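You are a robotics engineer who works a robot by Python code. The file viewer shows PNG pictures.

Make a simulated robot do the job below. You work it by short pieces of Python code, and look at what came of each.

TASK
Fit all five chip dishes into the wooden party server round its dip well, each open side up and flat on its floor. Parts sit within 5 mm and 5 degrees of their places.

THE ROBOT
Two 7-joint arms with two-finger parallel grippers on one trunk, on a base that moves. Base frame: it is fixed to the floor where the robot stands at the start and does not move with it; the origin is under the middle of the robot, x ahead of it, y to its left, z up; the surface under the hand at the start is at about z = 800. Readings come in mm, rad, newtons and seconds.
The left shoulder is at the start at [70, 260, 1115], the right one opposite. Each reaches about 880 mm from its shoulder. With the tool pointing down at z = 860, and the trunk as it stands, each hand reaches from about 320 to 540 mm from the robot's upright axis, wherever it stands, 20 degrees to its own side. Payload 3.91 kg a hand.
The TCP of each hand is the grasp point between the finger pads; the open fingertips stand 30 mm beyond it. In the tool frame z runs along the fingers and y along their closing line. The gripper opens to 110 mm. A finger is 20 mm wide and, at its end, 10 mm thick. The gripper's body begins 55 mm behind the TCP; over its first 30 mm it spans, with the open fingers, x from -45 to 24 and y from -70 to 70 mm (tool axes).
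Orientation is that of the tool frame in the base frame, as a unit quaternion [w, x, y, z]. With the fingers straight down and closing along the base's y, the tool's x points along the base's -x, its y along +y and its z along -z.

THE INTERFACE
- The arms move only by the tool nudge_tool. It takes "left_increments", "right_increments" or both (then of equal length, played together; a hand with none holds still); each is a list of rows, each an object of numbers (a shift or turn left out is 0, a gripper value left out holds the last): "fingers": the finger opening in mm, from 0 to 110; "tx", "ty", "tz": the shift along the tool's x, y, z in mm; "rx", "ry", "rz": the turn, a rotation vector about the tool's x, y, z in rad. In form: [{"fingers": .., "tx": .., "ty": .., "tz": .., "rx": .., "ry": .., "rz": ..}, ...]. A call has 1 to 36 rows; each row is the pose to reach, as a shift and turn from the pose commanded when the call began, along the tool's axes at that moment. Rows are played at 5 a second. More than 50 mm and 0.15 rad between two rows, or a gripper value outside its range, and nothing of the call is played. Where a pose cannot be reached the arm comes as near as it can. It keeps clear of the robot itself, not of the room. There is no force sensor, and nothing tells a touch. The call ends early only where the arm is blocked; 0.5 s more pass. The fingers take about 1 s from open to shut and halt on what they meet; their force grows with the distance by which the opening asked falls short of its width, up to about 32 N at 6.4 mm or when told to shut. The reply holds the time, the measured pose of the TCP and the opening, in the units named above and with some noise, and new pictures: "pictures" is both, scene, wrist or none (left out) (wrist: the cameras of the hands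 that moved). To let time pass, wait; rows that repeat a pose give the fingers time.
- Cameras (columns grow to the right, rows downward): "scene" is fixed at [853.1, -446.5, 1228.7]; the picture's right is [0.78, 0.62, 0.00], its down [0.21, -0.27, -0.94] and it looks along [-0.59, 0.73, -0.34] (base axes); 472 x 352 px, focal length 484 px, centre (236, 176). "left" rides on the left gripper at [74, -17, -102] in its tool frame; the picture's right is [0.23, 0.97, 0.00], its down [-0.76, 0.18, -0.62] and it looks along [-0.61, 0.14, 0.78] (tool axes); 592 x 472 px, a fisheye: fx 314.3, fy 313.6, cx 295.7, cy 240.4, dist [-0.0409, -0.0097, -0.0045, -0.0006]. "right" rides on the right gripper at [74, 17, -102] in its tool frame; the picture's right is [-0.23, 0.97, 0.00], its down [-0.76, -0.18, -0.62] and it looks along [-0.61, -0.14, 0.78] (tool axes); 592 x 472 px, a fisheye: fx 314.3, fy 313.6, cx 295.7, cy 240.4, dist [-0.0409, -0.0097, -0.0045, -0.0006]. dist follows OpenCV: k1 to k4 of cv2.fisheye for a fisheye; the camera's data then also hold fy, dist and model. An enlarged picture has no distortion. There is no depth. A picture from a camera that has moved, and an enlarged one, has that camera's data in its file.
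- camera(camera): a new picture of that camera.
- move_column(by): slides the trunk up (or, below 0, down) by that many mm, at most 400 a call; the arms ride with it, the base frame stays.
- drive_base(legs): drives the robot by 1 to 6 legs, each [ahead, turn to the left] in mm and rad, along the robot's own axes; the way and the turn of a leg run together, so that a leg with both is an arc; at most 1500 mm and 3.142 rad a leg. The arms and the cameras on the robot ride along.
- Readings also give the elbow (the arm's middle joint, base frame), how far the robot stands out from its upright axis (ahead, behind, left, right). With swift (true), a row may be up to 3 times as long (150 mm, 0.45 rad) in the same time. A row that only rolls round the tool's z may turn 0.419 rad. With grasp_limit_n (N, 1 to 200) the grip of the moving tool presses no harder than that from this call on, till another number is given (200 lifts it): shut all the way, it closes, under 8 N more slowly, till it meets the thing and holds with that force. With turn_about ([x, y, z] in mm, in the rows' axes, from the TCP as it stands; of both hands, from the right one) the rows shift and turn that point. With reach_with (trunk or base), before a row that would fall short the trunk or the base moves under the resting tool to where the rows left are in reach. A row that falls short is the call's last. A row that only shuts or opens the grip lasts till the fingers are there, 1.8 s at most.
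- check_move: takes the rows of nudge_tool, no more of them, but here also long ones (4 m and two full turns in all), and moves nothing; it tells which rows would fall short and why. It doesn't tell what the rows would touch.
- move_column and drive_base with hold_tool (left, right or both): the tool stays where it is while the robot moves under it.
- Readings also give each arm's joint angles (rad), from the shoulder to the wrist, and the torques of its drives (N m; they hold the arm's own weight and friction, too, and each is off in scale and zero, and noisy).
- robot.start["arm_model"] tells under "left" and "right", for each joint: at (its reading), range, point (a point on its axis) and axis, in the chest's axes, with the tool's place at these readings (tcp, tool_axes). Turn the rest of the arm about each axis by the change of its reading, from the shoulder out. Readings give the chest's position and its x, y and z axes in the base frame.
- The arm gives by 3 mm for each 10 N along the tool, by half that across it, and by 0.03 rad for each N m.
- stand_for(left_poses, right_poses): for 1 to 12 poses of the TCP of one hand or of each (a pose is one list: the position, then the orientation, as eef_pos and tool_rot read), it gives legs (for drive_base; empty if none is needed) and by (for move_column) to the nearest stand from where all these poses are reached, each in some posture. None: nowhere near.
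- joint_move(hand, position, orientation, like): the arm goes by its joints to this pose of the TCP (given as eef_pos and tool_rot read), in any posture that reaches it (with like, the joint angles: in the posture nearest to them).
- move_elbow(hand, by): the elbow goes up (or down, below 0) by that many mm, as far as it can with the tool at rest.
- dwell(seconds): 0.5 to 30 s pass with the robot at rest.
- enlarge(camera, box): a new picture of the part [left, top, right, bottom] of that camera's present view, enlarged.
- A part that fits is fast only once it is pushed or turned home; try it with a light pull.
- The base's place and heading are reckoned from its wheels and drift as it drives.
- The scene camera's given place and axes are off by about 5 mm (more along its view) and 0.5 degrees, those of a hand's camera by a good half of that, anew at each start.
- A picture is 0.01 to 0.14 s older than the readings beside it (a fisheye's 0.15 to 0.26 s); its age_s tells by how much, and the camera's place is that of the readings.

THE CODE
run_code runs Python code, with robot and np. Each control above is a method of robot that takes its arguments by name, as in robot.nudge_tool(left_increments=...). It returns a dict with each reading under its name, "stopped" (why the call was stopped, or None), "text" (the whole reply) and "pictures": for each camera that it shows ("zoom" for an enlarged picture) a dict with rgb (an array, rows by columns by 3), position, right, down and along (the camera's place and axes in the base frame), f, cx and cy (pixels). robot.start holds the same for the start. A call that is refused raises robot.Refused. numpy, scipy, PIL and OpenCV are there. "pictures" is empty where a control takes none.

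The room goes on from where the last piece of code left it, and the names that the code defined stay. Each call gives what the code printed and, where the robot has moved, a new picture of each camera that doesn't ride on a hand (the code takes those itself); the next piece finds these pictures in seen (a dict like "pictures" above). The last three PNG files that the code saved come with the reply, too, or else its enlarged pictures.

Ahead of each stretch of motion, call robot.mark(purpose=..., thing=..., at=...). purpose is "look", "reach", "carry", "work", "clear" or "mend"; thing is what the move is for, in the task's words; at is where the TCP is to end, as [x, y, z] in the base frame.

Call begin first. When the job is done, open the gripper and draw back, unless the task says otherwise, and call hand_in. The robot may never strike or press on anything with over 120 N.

Request:
begin()

```text
The code runs in /workdir/runs/start0.
time_s: 0.0
left_eef_pos: [355.9, 430.0, 1144.4]
left_tool_rot: [0.0, -0.001, 1.0, 0.0]
left_opening: 109.9
left_joint angles: [-0.019, 2.454, 0.302, 2.072, -1.223, 0.862, 2.386]
left_joint torques: [9.28, 10.48, 4.73, -4.38, -0.15, -0.01, 0.09]
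left_elbow: [106.2, 493.4, 1413.0]
right_eef_pos: [314.9, 36.5, 1150.7]
right_tool_rot: [0.0, 0.0, 1.0, 0.0]
right_opening: 110.1
right_joint angles: [2.421, -0.03, -1.426, 1.852, -1.365, 0.836, -2.674]
right_joint torques: [12.92, 6.63, 5.41, -4.55, 0.12, 0.02, 0.11]
right_elbow: [315.4, -219.5, 1399.7]
trunk travel left (down, up): [-625.0, 315.0]
robot x, y, heading: [0.7, -1.4, 0.001]
stands out: [411.0, 284.0, 575.0, 323.0]
chest position: [0.9, -0.4, 1115.2]
chest axes: [[1.0, 0.0, -0.0001], [0.0, 1.0, -0.0002], [0.0001, 0.0002, 1.0]]
at 0 s; pictures: scene
```

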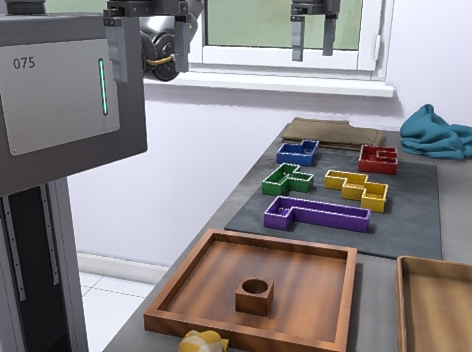

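```python
from PIL import Image
import json
print(robot.start.keys())
print(robot.start['text'] if 'text' in robot.start else '')
def save(p,name,scale=1):
    im=Image.fromarray(p['rgb'])
    if scale!=1: im=im.resize((int(im.width*scale),int(im.height*scale)),Image.LANCZOS)
    im.save(name)
L0=robot.camera(camera='left')['pictures']['left']
R0=robot.camera(camera='right')['pictures']['right']
save(L0,'L0.png',2);save(R0,'R0.png',2)
for p in (L0,R0): print({k:v for k,v in p.items() if k!='rgb'})
z=robot.enlarge(camera='scene',box=[130,110,450,352])['pictures']['zoom']
print({k:v for k,v in z.items() if k!='rgb'}, z['rgb'].shape)
save(z,'Z0.png')
print(robot.start['arm_model'])
```

```text
dict_keys(['stopped', 'text', 'time_s', 'left_eef_pos', 'left_tool_rot', 'left_opening', 'left_joint angles', 'left_joint torques', 'left_elbow', 'right_eef_pos', 'right_tool_rot', 'right_opening', 'right_joint angles', 'right_joint torques', 'right_elbow', 'trunk travel left (down, up)', 'robot x, y, heading', 'stands out', 'chest position', 'chest axes', 'pictures', 'arm_model'])
time_s: 0.0
left_eef_pos: [355.9, 430.0, 1144.4]
left_tool_rot: [0.0, -0.001, 1.0, 0.0]
left_opening: 109.9
left_joint angles: [-0.019, 2.454, 0.302, 2.072, -1.223, 0.862, 2.386]
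left_joint torques: [9.28, 10.48, 4.73, -4.38, -0.15, -0.01, 0.09]
left_elbow: [106.2, 493.4, 1413.0]
right_eef_pos: [314.9, 36.5, 1150.7]
right_tool_rot: [0.0, 0.0, 1.0, 0.0]
right_opening: 110.1
right_joint angles: [2.421, -0.03, -1.426, 1.852, -1.365, 0.836, -2.674]
right_joint torques: [12.92, 6.63, 5.41, -4.55, 0.12, 0.02, 0.11]
right_elbow: [315.4, -219.5, 1399.7]
trunk travel left (down, up): [-625.0, 315.0]
robot x, y, heading: [0.7, -1.4, 0.001]
stands out: [411.0, 284.0, 575.0, 323.0]
chest position: [0.9, -0.4, 1115.2]
chest axes: [[1.0, 0.0, -0.0001], [0.0, 1.0, -0.0002], [0.0001, 0.0002, 1.0]]
{'position': array([ 282.2,  411.1, 1247.7]), 'right': array([-2.292e-01,  9.734e-01,  6.000e-04]), 'down': array([0.7615, 0.1789, 0.623 ]), 'along': array([ 0.6063,  0.1433, -0.7822]), 'f': 314.3, 'cx': 295.7, 'cy': 240.4, 'fy': 313.6, 'dist': array([-0.0409, -0.0097, -0.0045, -0.0006]), 'model': 'fisheye', 'age_s': 0.196}
{'position': array([ 242.3,   52.7, 1252.8]), 'right': array([ 0.2275,  0.9738, -0.001 ]), 'down': array([ 0.7621, -0.1774,  0.6227]), 'along': array([ 0.6062, -0.1425, -0.7825]), 'f': 314.3, 'cx': 295.7, 'cy': 240.4, 'fy': 313.6, 'dist': array([-0.0409, -0.0097, -0.0045, -0.0006]), 'model': 'fisheye', 'age_s': 0.196}
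{'position': array([ 853.1, -446.5, 1228.7]), 'right': array([0.7818, 0.6235, 0.    ]), 'down': array([ 0.2147, -0.2692, -0.9389]), 'along': array([-0.5854,  0.734 , -0.3443]), 'f': 703.4, 'cx': 157.5, 'cy': 96.0, 'age_s': 0.031} (352, 472, 3)
{'left': {'at': [-0.01972, 2.45428, 0.30247, 2.07136, -1.22295, 0.86237, 2.38656], 'range': [[-1.15192, 2.96706], [-0.40143, 2.56563], [-2.56563, 2.56563], [0.03491, 2.51327], [-1.46608, 1.46608], [-2.00713, 2.00713], [-3.00197, 3.00197]], 'point': [[69.9, 187.6, 0.1], [69.9, 259.9, 0.1], [71.6, 331.9, 87.9], [105.3, 492.8, 297.9], [313.4, 389.1, 270.0], [356.2, 429.5, 219.6], [356.3, 429.5, 164.6]], 'axis': [[0.0, -1.0, -0.0002], [0.9998, 0.0, -0.0196], [-0.0152, -0.6343, -0.7729], [0.2859, 0.738, -0.6113], [-0.4732, -0.446, -0.7597], [-0.6859, 0.7277, 0.0], [-0.0004, -0.0004, 1.0]], 'slides': [False, False, False, False, False, False, False], 'tcp': [356.3, 429.6, 29.6], 'tool_axes': [[-1.0, -0.0008, -0.0004], [-0.0008, 1.0, 0.0004], [0.0004, 0.0004, -1.0]]}, 'right': {'at': [2.42077, -0.02915, -1.42524, 1.85145, -1.36502, 0.83601, -2.6735], 'range': [[-1.15192, 2.96706], [-0.40143, 2.56563], [-2.56563, 2.56563], [0.03491, 2.51327], [-1.46608, 1.46608], [-2.00713, 2.00713], [-3.00197, 3.00197]], 'point': [[69.9, -188.0, 0.0], [69.9, -260.4, 0.0], [144.8, -257.1, 85.3], [315.5, -218.8, 286.5], [263.2, 9.3, 277.8], [314.5, 35.2, 225.9], [314.5, 35.2, 170.9]], 'axis': [[0.0, -1.0, -0.0002], [0.7513, 0.0001, -0.66], [0.6597, 0.0289, 0.751], [-0.7406, -0.1451, 0.6561], [0.5984, 0.3017, 0.7422], [-0.4505, 0.8928, 0.0003], [0.0002, 0.0004, -1.0]], 'slides': [False, False, False, False, False, False, False], 'tcp': [314.6, 35.3, 35.9], 'tool_axes': [[-1.0, 0.0008, -0.0002], [0.0008, 1.0, 0.0004], [0.0002, 0.0004, -1.0]]}}
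at 0 s; pictures: L0.png, R0.png, Z0.png
```

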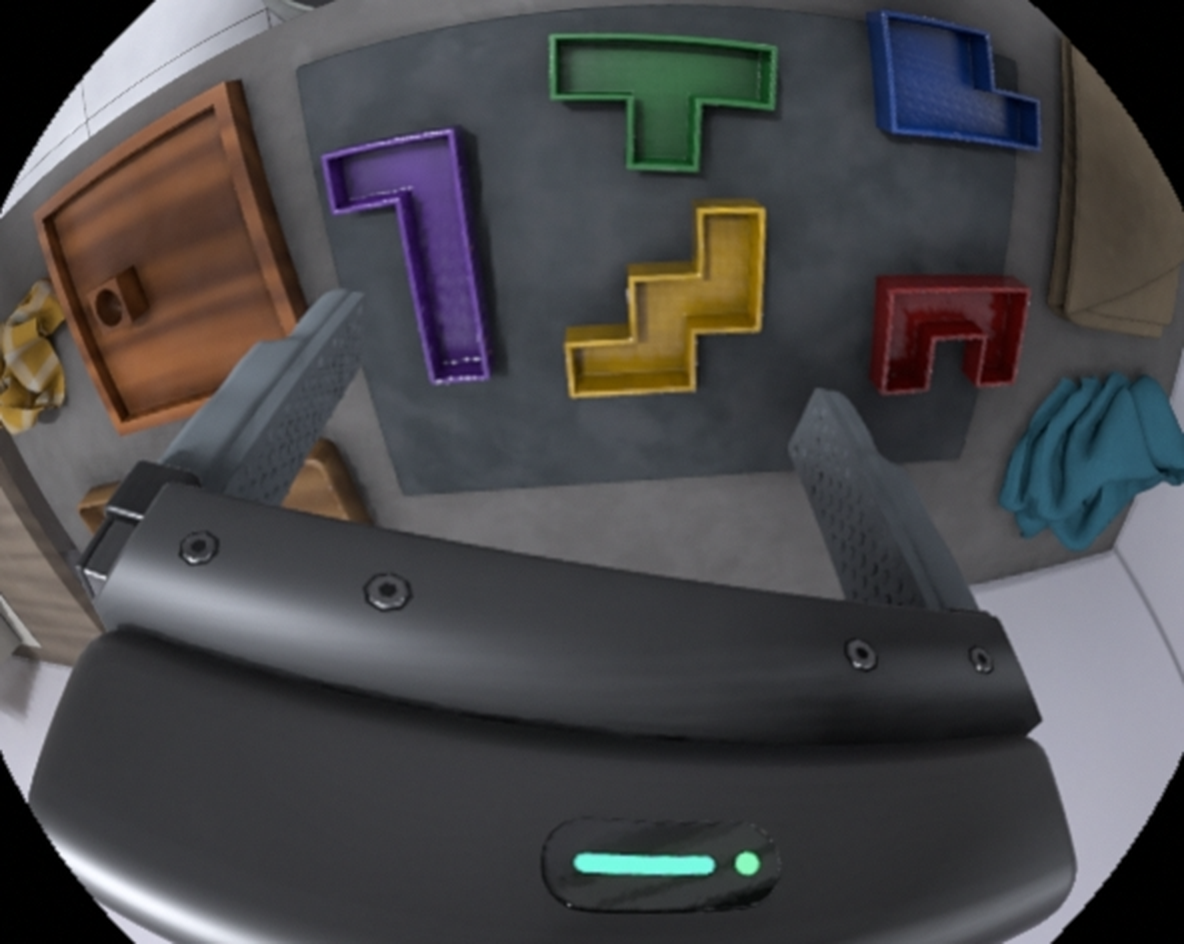

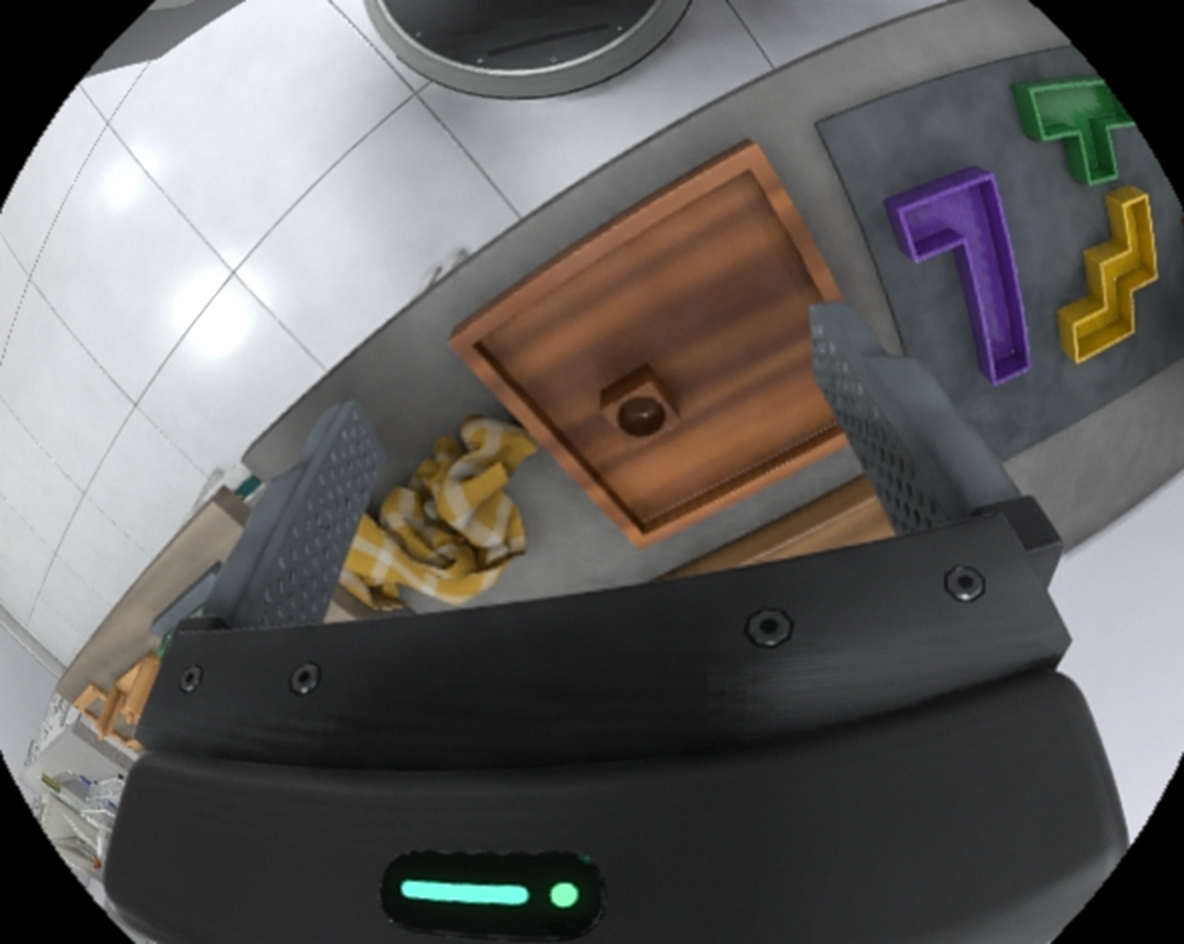

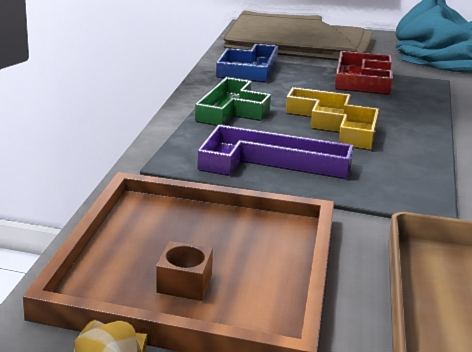

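```python
import cv2
from scipy.spatial.transform import Rotation as Rot
def proj(p,P):
    P=np.asarray(P,float); d=P-p['position']
    x=d@p['right'];y=d@p['down'];z=d@p['along']
    if p.get('model')=='fisheye':
        r=np.hypot(x,y);th=np.arctan2(r,z);k=p['dist']
        td=th*(1+k[0]*th**2+k[1]*th**4+k[2]*th**6+k[3]*th**8)
        s=td/np.maximum(r,1e-9)
        return np.stack([p['cx']+p['f']*x*s,p['cy']+p['fy']*y*s],-1)
    return np.stack([p['cx']+p['f']*x/z,p['cy']+p.get('fy',p['f'])*y/z],-1)
def ray(p,u,v):
    a=(u-p['cx'])/p['f'];b=(v-p['cy'])/p.get('fy',p['f'])
    if p.get('model')=='fisheye':
        td=np.hypot(a,b);th=td;k=p['dist']
        for i in range(20): th=td/(1+k[0]*th**2+k[1]*th**4+k[2]*th**6+k[3]*th**8)
        s=np.tan(th)/max(td,1e-9);a*=s;b*=s
    d=a*p['right']+b*p['down']+p['along'];return d/np.linalg.norm(d)
def onz(p,u,v,z):
    d=ray(p,u,v);return p['position']+d*(z-p['position'][2])/d[2]
def tri(obs):
    A=np.zeros((3,3));b=np.zeros(3)
    for p,u,v in obs:
        d=ray(p,u,v);M=np.eye(3)-np.outer(d,d);A+=M;b+=M@p['position']
    X=np.linalg.solve(A,b)
    return X,[np.round(proj(p,X)-[u,v],1) for p,u,v in obs]
def ortho(p,z,xr,yr,s=2,grid=50):
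    # picture: up=+x, left=+y
    xs=np.arange(xr[1],xr[0],-1/s);ys=np.arange(yr[1],yr[0],-1/s)
    Y,X=np.meshgrid(ys,xs);uv=proj(p,np.stack([X,Y,np.full_like(X,z)],-1)).astype(np.float32)
    im=cv2.remap(p['rgb'],uv[...,0],uv[...,1],cv2.INTER_CUBIC)
    if grid:
        for x in range(int(np.ceil(xr[0]/grid))*grid,int(xr[1]),grid):
            r=int(round((xr[1]-x)*s));cv2.putText(im,str(x),(2,r-2),0,0.4,(255,255,255),1)
            for y in range(int(np.ceil(yr[0]/grid))*grid,int(yr[1]),grid):
                c=int(round((yr[1]-y)*s));cv2.drawMarker(im,(c,r),(255,255,255),cv2.MARKER_CROSS,7,1)
        for y in range(int(np.ceil(yr[0]/grid))*grid,int(yr[1]),grid):
            cv2.putText(im,str(y),(int((yr[1]-y)*s)+2,12),0,0.4,(255,255,255),1)
    return im
S0=robot.camera(camera='scene')['pictures']['scene']
Image.fromarray(ortho(L0,830,(150,750),(-200,750),1.3)).save('a.png')
Image.fromarray(ortho(R0,830,(150,750),(-200,750),1.3)).save('b.png')
Image.fromarray(ortho(S0,830,(150,750),(-200,750),1.3)).save('c.png')
```

```text
at 0 s; pictures: a.png, b.png, c.png
```

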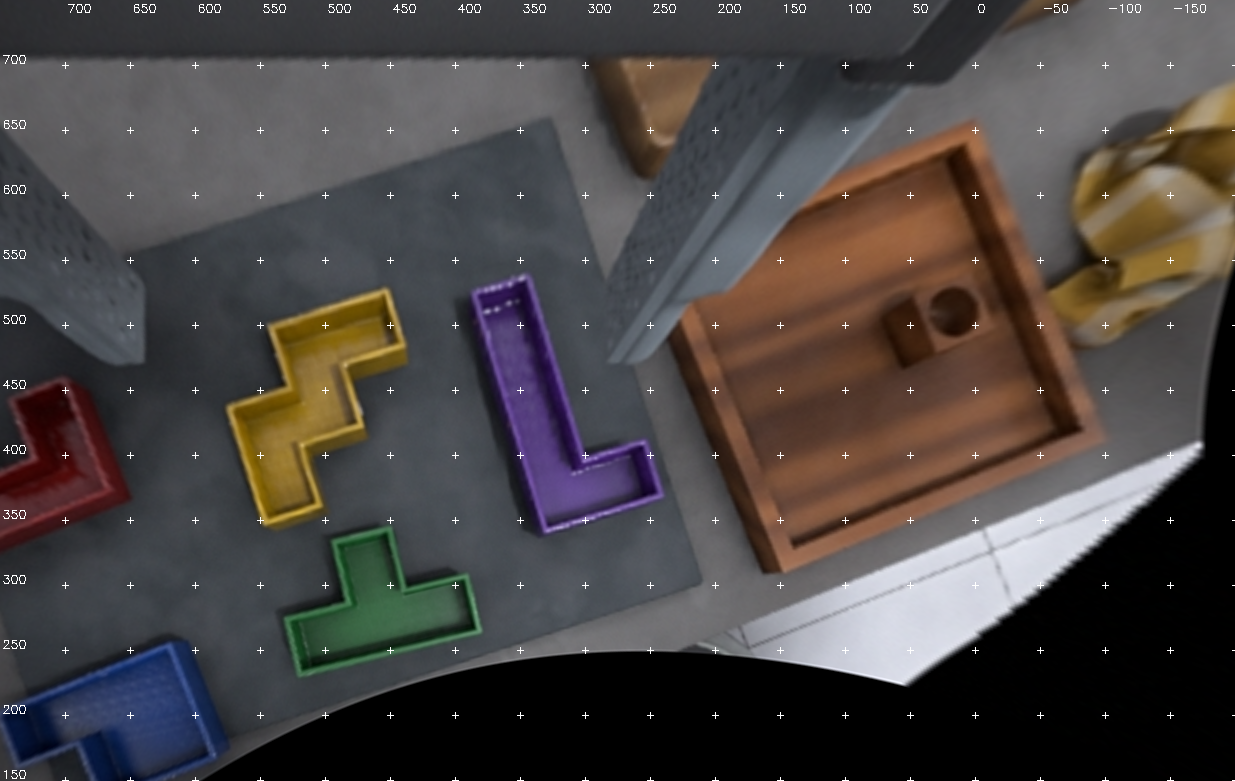

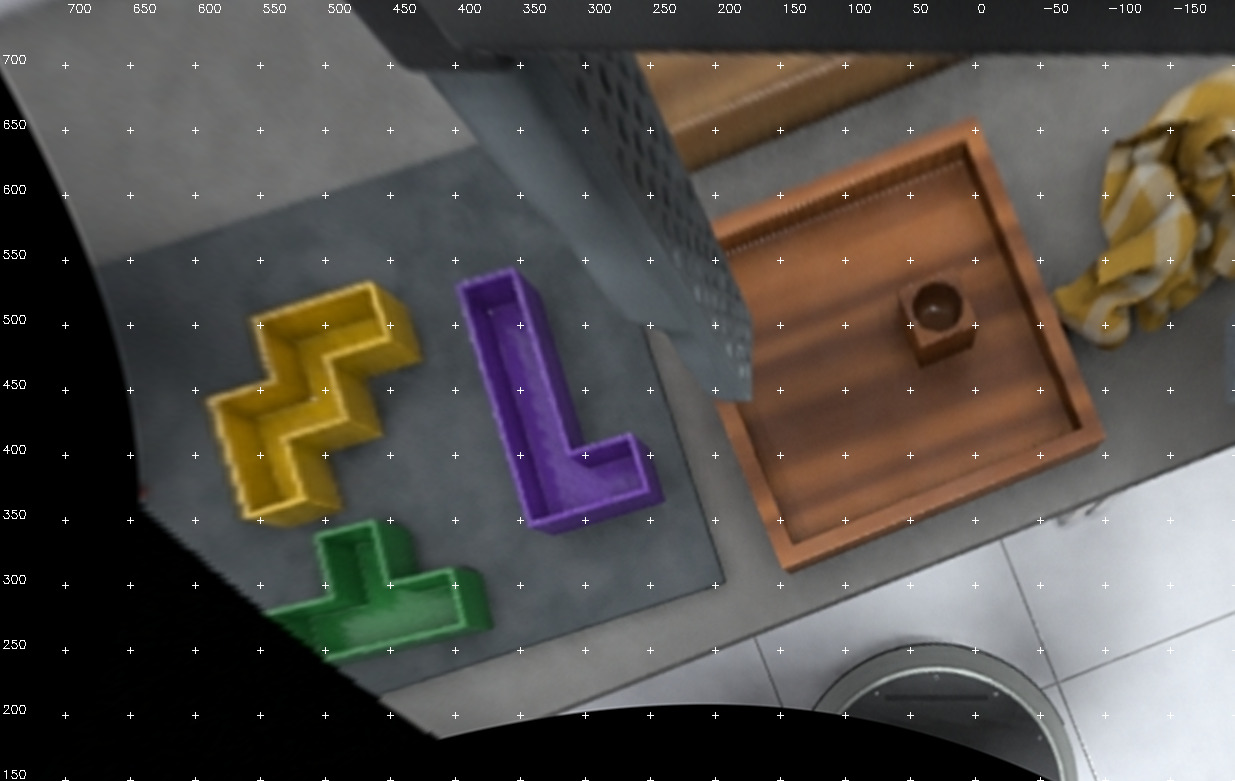

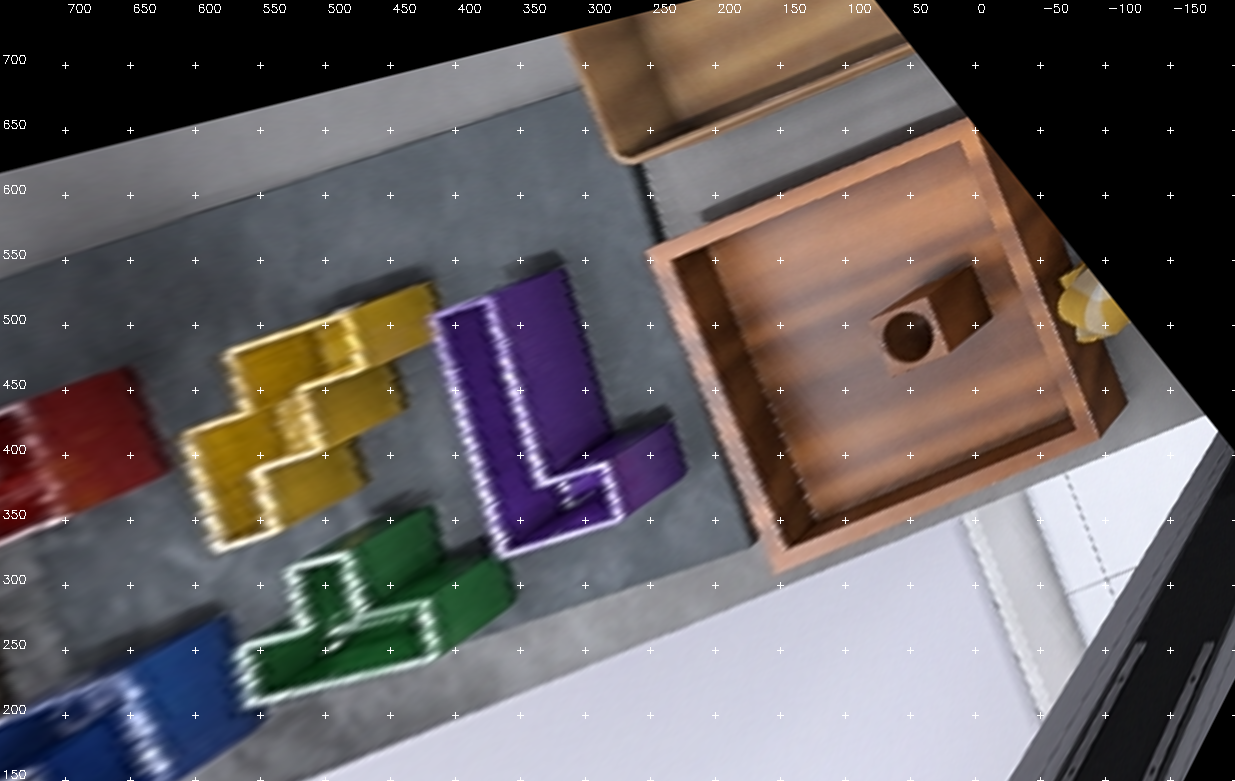

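```python
def zoom(cam,box):
    return robot.enlarge(camera=cam,box=[int(b) for b in box])['pictures']['zoom']
ZR=zoom('right',[215,60,445,285]); ZS=zoom('scene',[135,215,375,352]); ZL=zoom('left',[10,30,170,225])
for n,p in (('a',ZR),('b',ZS),('c',ZL)):
    save(p,n+'.png',2); print({k:v for k,v in p.items() if k!='rgb'},p['rgb'].shape)
```

```text
{'position': array([ 242.3,   52.7, 1252.8]), 'right': array([ 0.2275,  0.9738, -0.001 ]), 'down': array([ 0.7621, -0.1774,  0.6227]), 'along': array([ 0.6062, -0.1425, -0.7825]), 'f': 643.9, 'cx': 196.0, 'cy': 484.8, 'age_s': 0.196} (592, 592, 3)
{'position': array([ 853.1, -446.5, 1228.7]), 'right': array([0.7818, 0.6235, 0.    ]), 'down': array([ 0.2147, -0.2692, -0.9389]), 'along': array([-0.5854,  0.734 , -0.3443]), 'f': 951.0, 'cx': 198.6, 'cy': 5.9, 'age_s': 0.031} (352, 472, 3)
{'position': array([ 282.2,  411.1, 1247.7]), 'right': array([-2.292e-01,  9.734e-01,  6.000e-04]), 'down': array([0.7615, 0.1789, 0.623 ]), 'along': array([ 0.6063,  0.1433, -0.7822]), 'f': 282.9, 'cx': 606.6, 'cy': 606.6, 'age_s': 0.196} (592, 592, 3)
at 0 s; pictures: a.png, b.png, c.png
```

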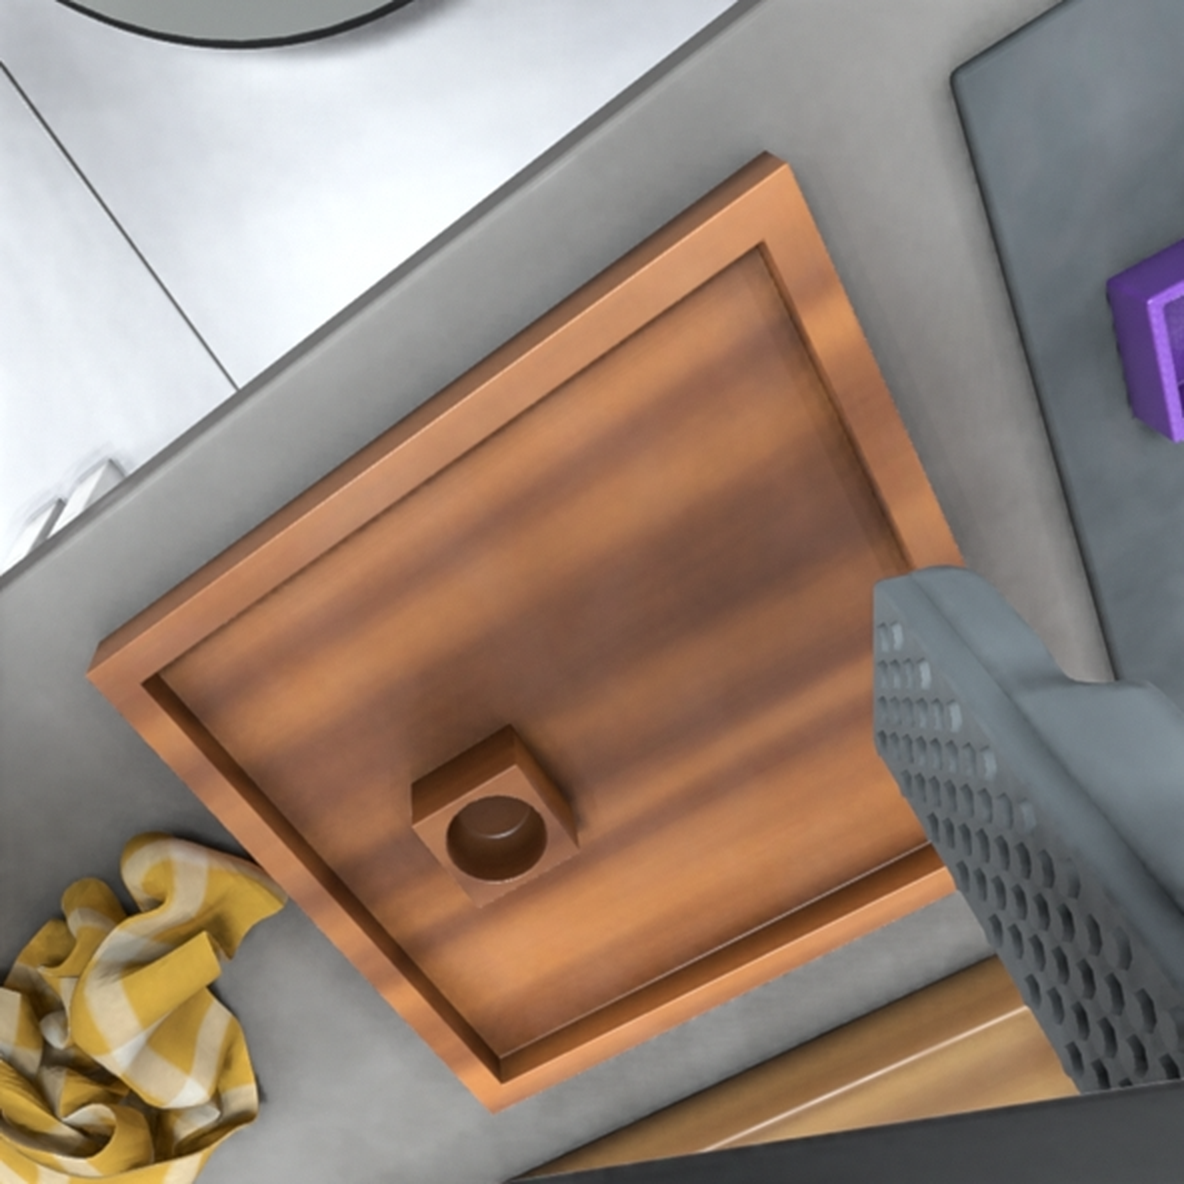

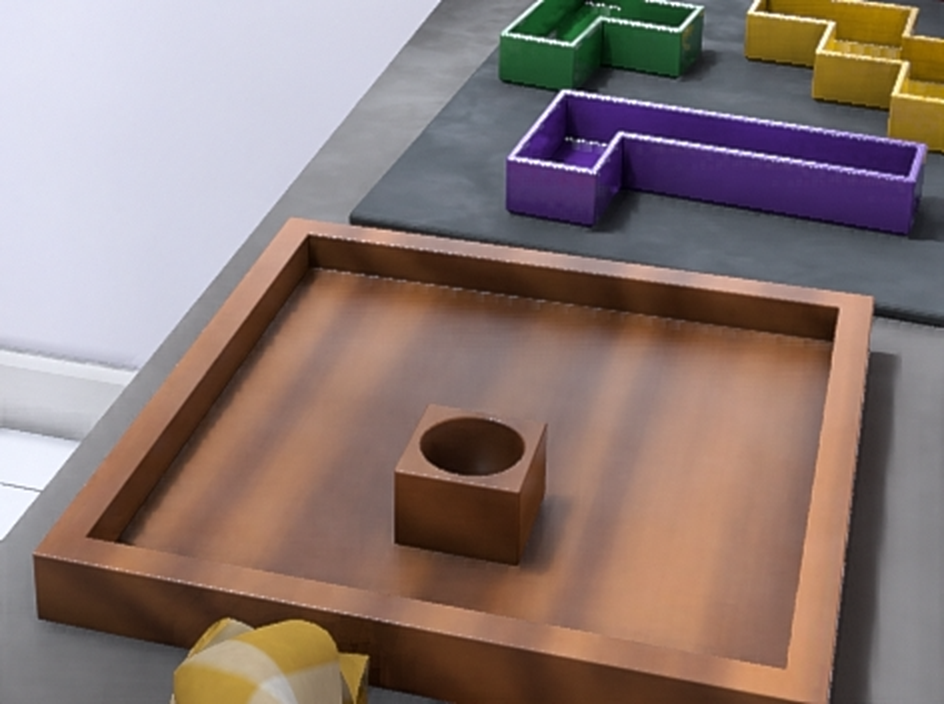

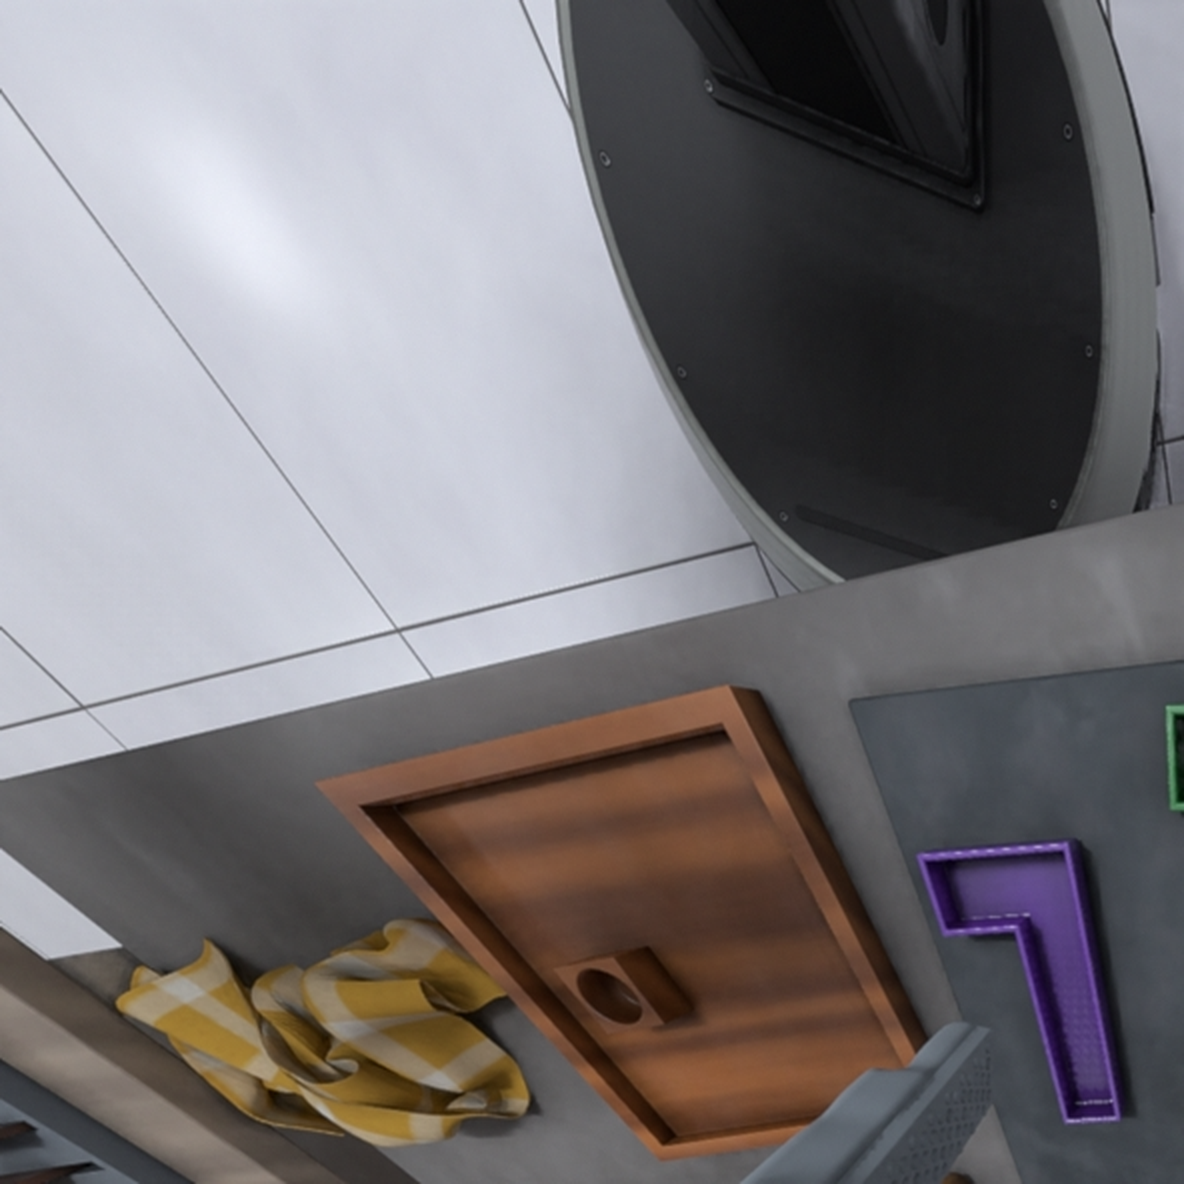

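```python
np.set_printoptions(precision=1,suppress=True,linewidth=150)
def T(name,*o):
    X,r=tri([(p,u/2,v/2) for p,u,v in o]);print(name,X,r);return X
T('outer near-left',(ZR,789,165),(ZS,290,218),(ZL,728,685))
T('outer near-right',(ZR,87,676),(ZS,33,553),(ZL,317,783))
T('outer far-right',(ZR,494,1113),(ZL,662,1160))
T('inner near-left',(ZR,763,240),(ZS,308,235),(ZL,723,724))
T('inner near-right',(ZR,142,683),(ZS,86,536),(ZL,359,806))
T('inner far-right',(ZR,503,1083),(ZS,785,668),(ZL,665,1145))
T('floor near-right',(ZR,159,671),(ZL,398,806))
T('floor far-right',(ZR,500,1058),(ZL,679,1136))
T('bottom near-right',(ZR,101,642),(ZS,38,618))
T('bottom near-left',(ZR,767,151),(ZL,757,690))
T('well top nl',(ZR,518,763),(ZS,430,405),(ZL,615,957))
T('well top nr',(ZR,413,826),(ZS,394,471),(ZL,556,968))
T('well top fr',(ZR,478,907),(ZS,521,491),(ZL,606,1033))
T('well top fl',(ZR,579,848),(ZS,547,422),(ZL,664,1023))
T('well bot nr',(ZR,411,783),(ZS,394,543))
T('well bot nl',(ZR,511,725),(ZL,648,946))
T('purple top',(ZR,1147,298),(ZS,508,156),(ZL,918,855))
T('purple bot',(ZR,1108,281),(ZS,507,210))
T('purple top2',(ZS,566,90),(ZL,1074,841))
T('purple top3',(ZS,926,144),(ZL,1120,1119))
T('purple top4',(ZS,917,183),(ZL,1066,1122))
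T('mat',(ZR,952,76),(ZS,350,216),(ZL,850,702))
print(onz(ZS,873/2,296/2,829),onz(ZS,838/2,308/2,829))
```

```text
outer near-left [312.6 149.5 831.6] [array([ 0.2, -3.6]), array([-0.9, -0.2]), array([0.8, 2.9])]
outer near-right [413.7 -97.8 831.3] [array([ 1. , -1.9]), array([-2.4, -0.1]), array([0.8, 2.1])]
outer far-right [660.    2.5 830.6] [array([-0.2, -1.6]), array([-0.3,  0.8])]
inner near-left [330.2 141.7 831.2] [array([ 0.7, -2.4]), array([-1.1, -0. ]), array([0.6, 2.2])]
inner near-right [420.8 -80.1 831.7] [array([ 0.6, -1.4]), array([-2.5, -0.4]), array([1.4, 2.1])]
inner far-right [642.9  10.4 830.4] [array([ 0.4, -1.4]), array([-1.4,  0.7]), array([-0.3,  1. ])]
floor near-right [421.8 -77.3 816. ] [array([-0.7, -4.6]), array([-0.1,  2.8])]
floor far-right [643.7   9.4 812.9] [array([-0.2, -1.2]), array([-0.2,  0.6])]
bottom near-right [414.7 -97.8 804.8] [array([1.1, 0.5]), array([-1.3,  0.2])]
bottom near-left [311.9 148.9 806.7] [array([ 0., -3.]), array([0.1, 1.6])]
well top nl [475.4  44.6 844.2] [array([ 0.4, -1.6]), array([-1.9,  0.1]), array([0.5, 1.7])]
well top nr [492.4   2.3 844.3] [array([ 0.5, -2. ]), array([-1.5,  0.3]), array([0.1, 1.6])]
well top fr [534.5  18.6 845.4] [array([ 0.3, -0.8]), array([-2.9,  0.1]), array([1. , 1.6])]
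well top fl [516.8  61.  844.7] [array([ 0.8, -0.8]), array([-2.3,  0.5]), array([0.4, 1.3])]
well bot nr [493.3   1.8 814.7] [array([0.7, 0.4]), array([-0.9,  0.3])]
well bot nl [474.7  43.7 815.5] [array([-0.2, -2.1]), array([-0.2,  1.1])]
purple top [367.8 246.5 843.5] [array([ 2.6, -2.3]), array([-1.2,  0.8]), array([-0.3,  1.6])]
purple bot [369.6 246.  816. ] [array([0. , 0.1]), array([-0.1,  0. ])]
purple top2 [338.8 339.3 841.6] [array([-1.8, -0. ]), array([0.8, 1.7])]
purple top3 [519.7 390.1 842.5] [array([-1. ,  0.3]), array([0.2, 0.6])]
purple top4 [533.8 347.7 840.9] [array([-1.4,  0.4]), array([0.3, 0.8])]
mat [305.4 201.3 809.7] [array([ 2.2, -3.1]), array([-1. ,  0.5]), array([-0.2,  2. ])]
[558.  254.4 829. ] [551.  235.2 829. ]
at 0 s; pictures: none, as the robot has not moved
```

```python
ZLb=zoom('left',[425,0,530,85]); ZLr=zoom('left',[425,120,525,210]); ZLy=zoom('left',[275,90,395,210]); ZLg=zoom('left',[268,0,396,100]); ZLp=zoom('left',[145,55,265,200])
ZSd=zoom('scene',[255,130,405,240])
ZRd=zoom('right',[435,60,592,200])
save(ZLb,'a.png',1.5);save(ZLr,'b.png',1.5);save(ZSd,'c.png',2.5)
for p in (ZLb,ZLr,ZLy,ZLg,ZLp,ZSd,ZRd): print(p['f'],p['cx'],p['cy'],p['rgb'].shape,p['along'])
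```

```text
358.4 -176.8 768.4 (592, 592, 3) [ 0.6  0.1 -0.8]
1023.2 -451.8 623.6 (592, 592, 3) [ 0.6  0.1 -0.8]
1305.5 106.2 719.0 (592, 592, 3) [ 0.6  0.1 -0.8]
999.3 129.7 1078.0 (592, 592, 3) [ 0.6  0.1 -0.8]
917.0 629.5 711.0 (592, 592, 3) [ 0.6  0.1 -0.8]
1521.6 -59.8 147.7 (352, 472, 3) [-0.6  0.7 -0.3]
295.4 -41.6 633.2 (592, 592, 3) [ 0.6 -0.1 -0.8]
at 0 s; pictures: a.png, b.png, c.png
```

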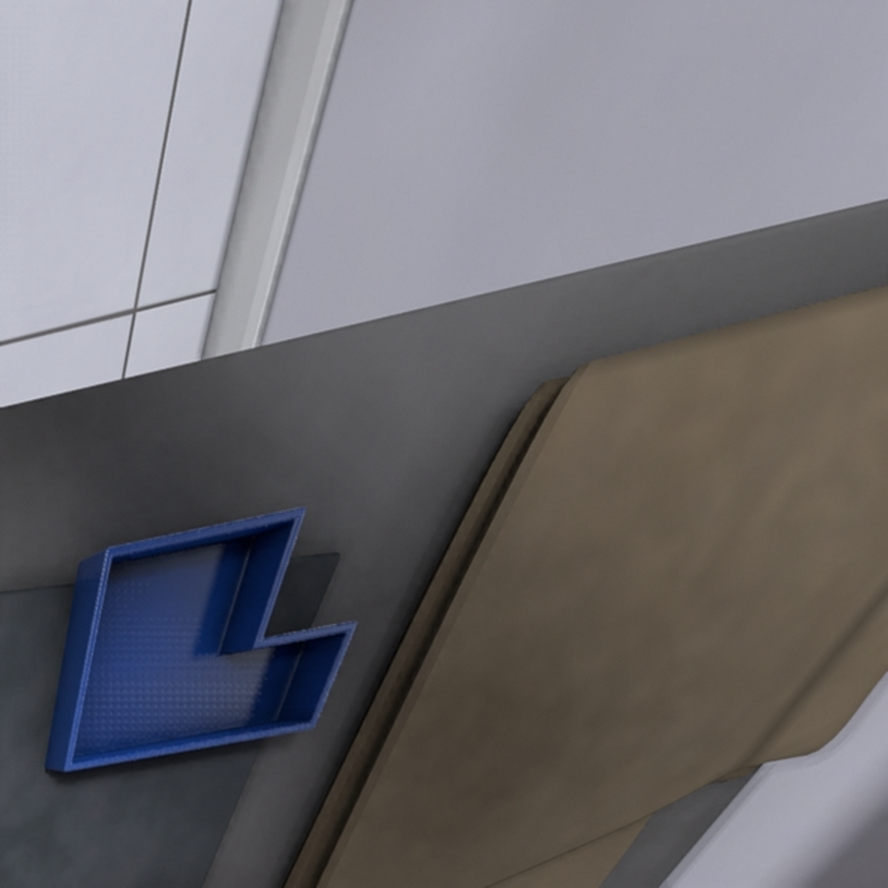

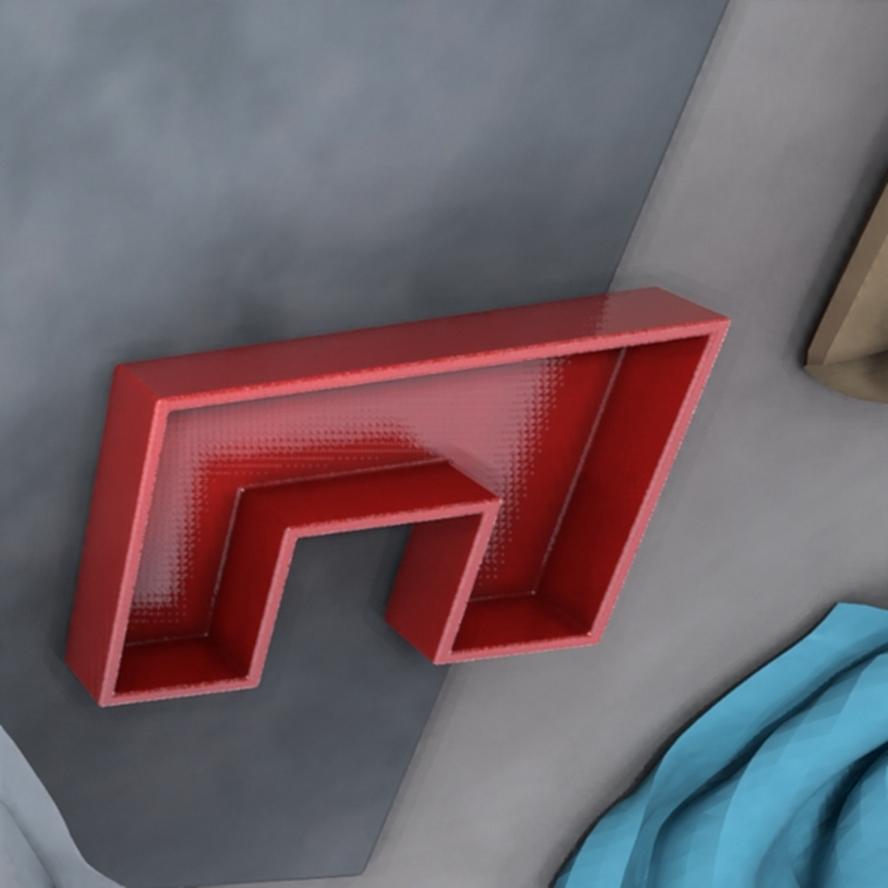

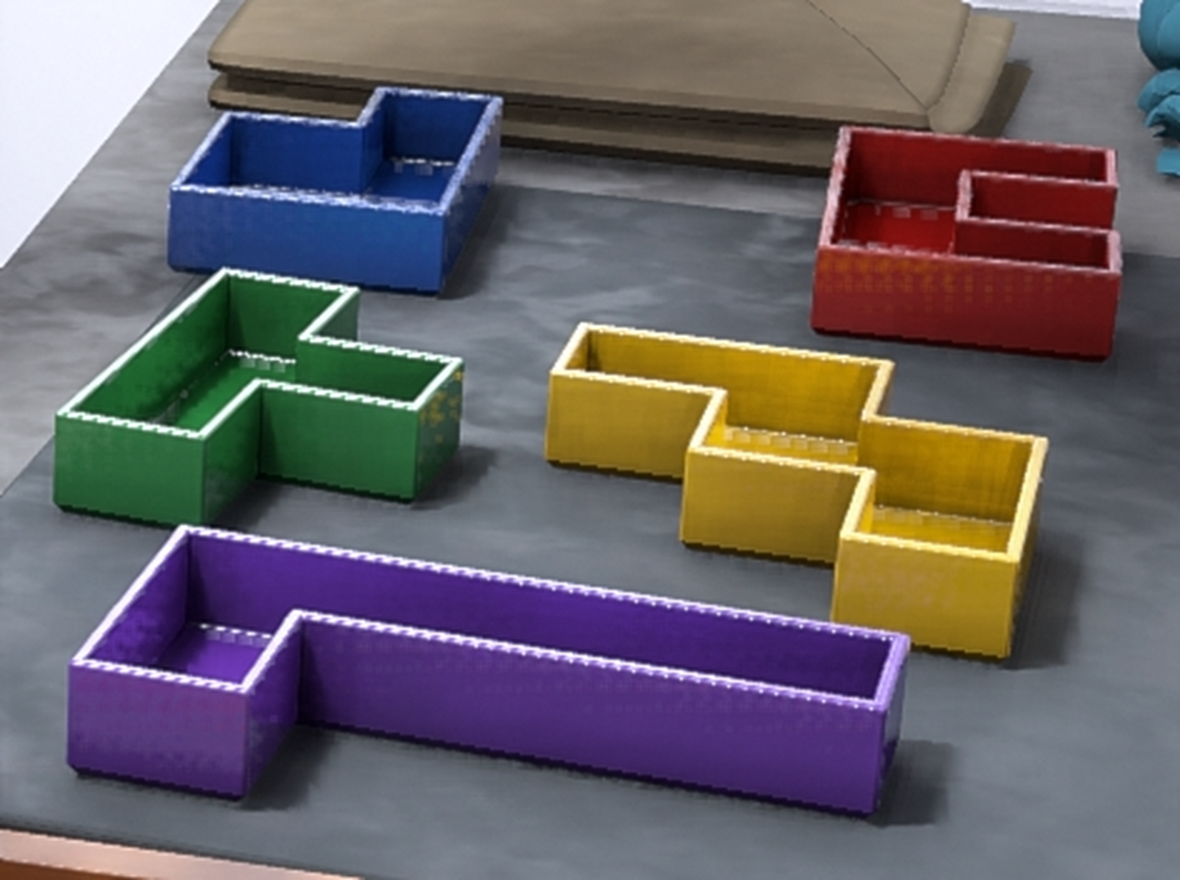

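```python
def ortho(p,z,xr,yr,s=2,grid=50):
    xs=np.arange(xr[1],xr[0],-1/s)-0.5/s;ys=np.arange(yr[1],yr[0],-1/s)-0.5/s
    Y,X=np.meshgrid(ys,xs);uv=(proj(p,np.stack([X,Y,np.full_like(X,z)],-1))-0.5).astype(np.float32)
    im=cv2.remap(p['rgb'],uv[...,0],uv[...,1],cv2.INTER_CUBIC)
    if grid:
        for x in range(int(np.ceil(xr[0]/grid))*grid,int(xr[1]),grid):
            r=int(round((xr[1]-x)*s));cv2.putText(im,str(x),(2,r-2),0,0.4,(255,255,255),1)
            for y in range(int(np.ceil(yr[0]/grid))*grid,int(yr[1]),grid):
                c=int(round((yr[1]-y)*s));cv2.drawMarker(im,(c,r),(255,255,255),cv2.MARKER_CROSS,7,1)
        for y in range(int(np.ceil(yr[0]/grid))*grid,int(yr[1]),grid):
            cv2.putText(im,str(y),(int((yr[1]-y)*s)+2,12),0,0.4,(255,255,255),1)
    return im
ims=[ortho(p,842,(c[0]-110,c[0]+110),(c[1]-110,c[1]+110),2.5) for p,c in ((ZLb,(195,660)),(ZLr,(385,725)),(ZLy,(435,510)),(ZLg,(285,455)),(ZLp,(435,320)),(ZRd,(435,320)))]
Image.fromarray(np.vstack([np.hstack(ims[:3]),np.hstack(ims[3:])])).save('a.png')
# cells as (a,b): a ~ +x, b ~ +y, as they lie now
shapes={'purple':[(0,0),(0,1),(1,1),(2,1),(3,1)],
'green':[(0,0),(0,1),(0,2),(1,1)],
'yellow':[(0,2),(1,2),(1,1),(2,1),(2,0)],
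'red':[(0,0),(0,1),(0,2),(1,0),(1,2)],
'blue':[(0,0),(0,1),(1,0),(1,1),(1,2)]}
def rotc(c,k):
    for i in range(k): c=[(-b,a) for a,b in c]
    return c
def solve(names,free,cur):
    if not names: yield dict(cur);return
    n=names[0]
    for k in range(4):
        c=rotc(shapes[n],k)
        for da in range(-4,9):
            for db in range(-4,9):
                s={(a+da,b+db) for a,b in c}
                if s<=free: yield from solve(names[1:],free-s,cur+[(n,(k,da,db,s))])
sols=list(solve(list(shapes),{(a,b) for a in range(5) for b in range(5)}-{(2,1)},[]))
for s in sols:
    print({n:v[:3] for n,v in s.items()})
    for a in range(4,-1,-1): print(' '.join(next((n[0].upper() for n,v in s.items() if (a,b) in v[3]),'o') for b in range(4,-1,-1)))
```

```text
{'purple': (2, 4, 1), 'green': (0, 3, 1), 'yellow': (1, 2, 0), 'red': (3, 2, 4), 'blue': (2, 1, 4)}
R R G P P
R G G G P
R R Y o P
B B Y Y P
B B B Y Y
at 0 s; pictures: a.png
```

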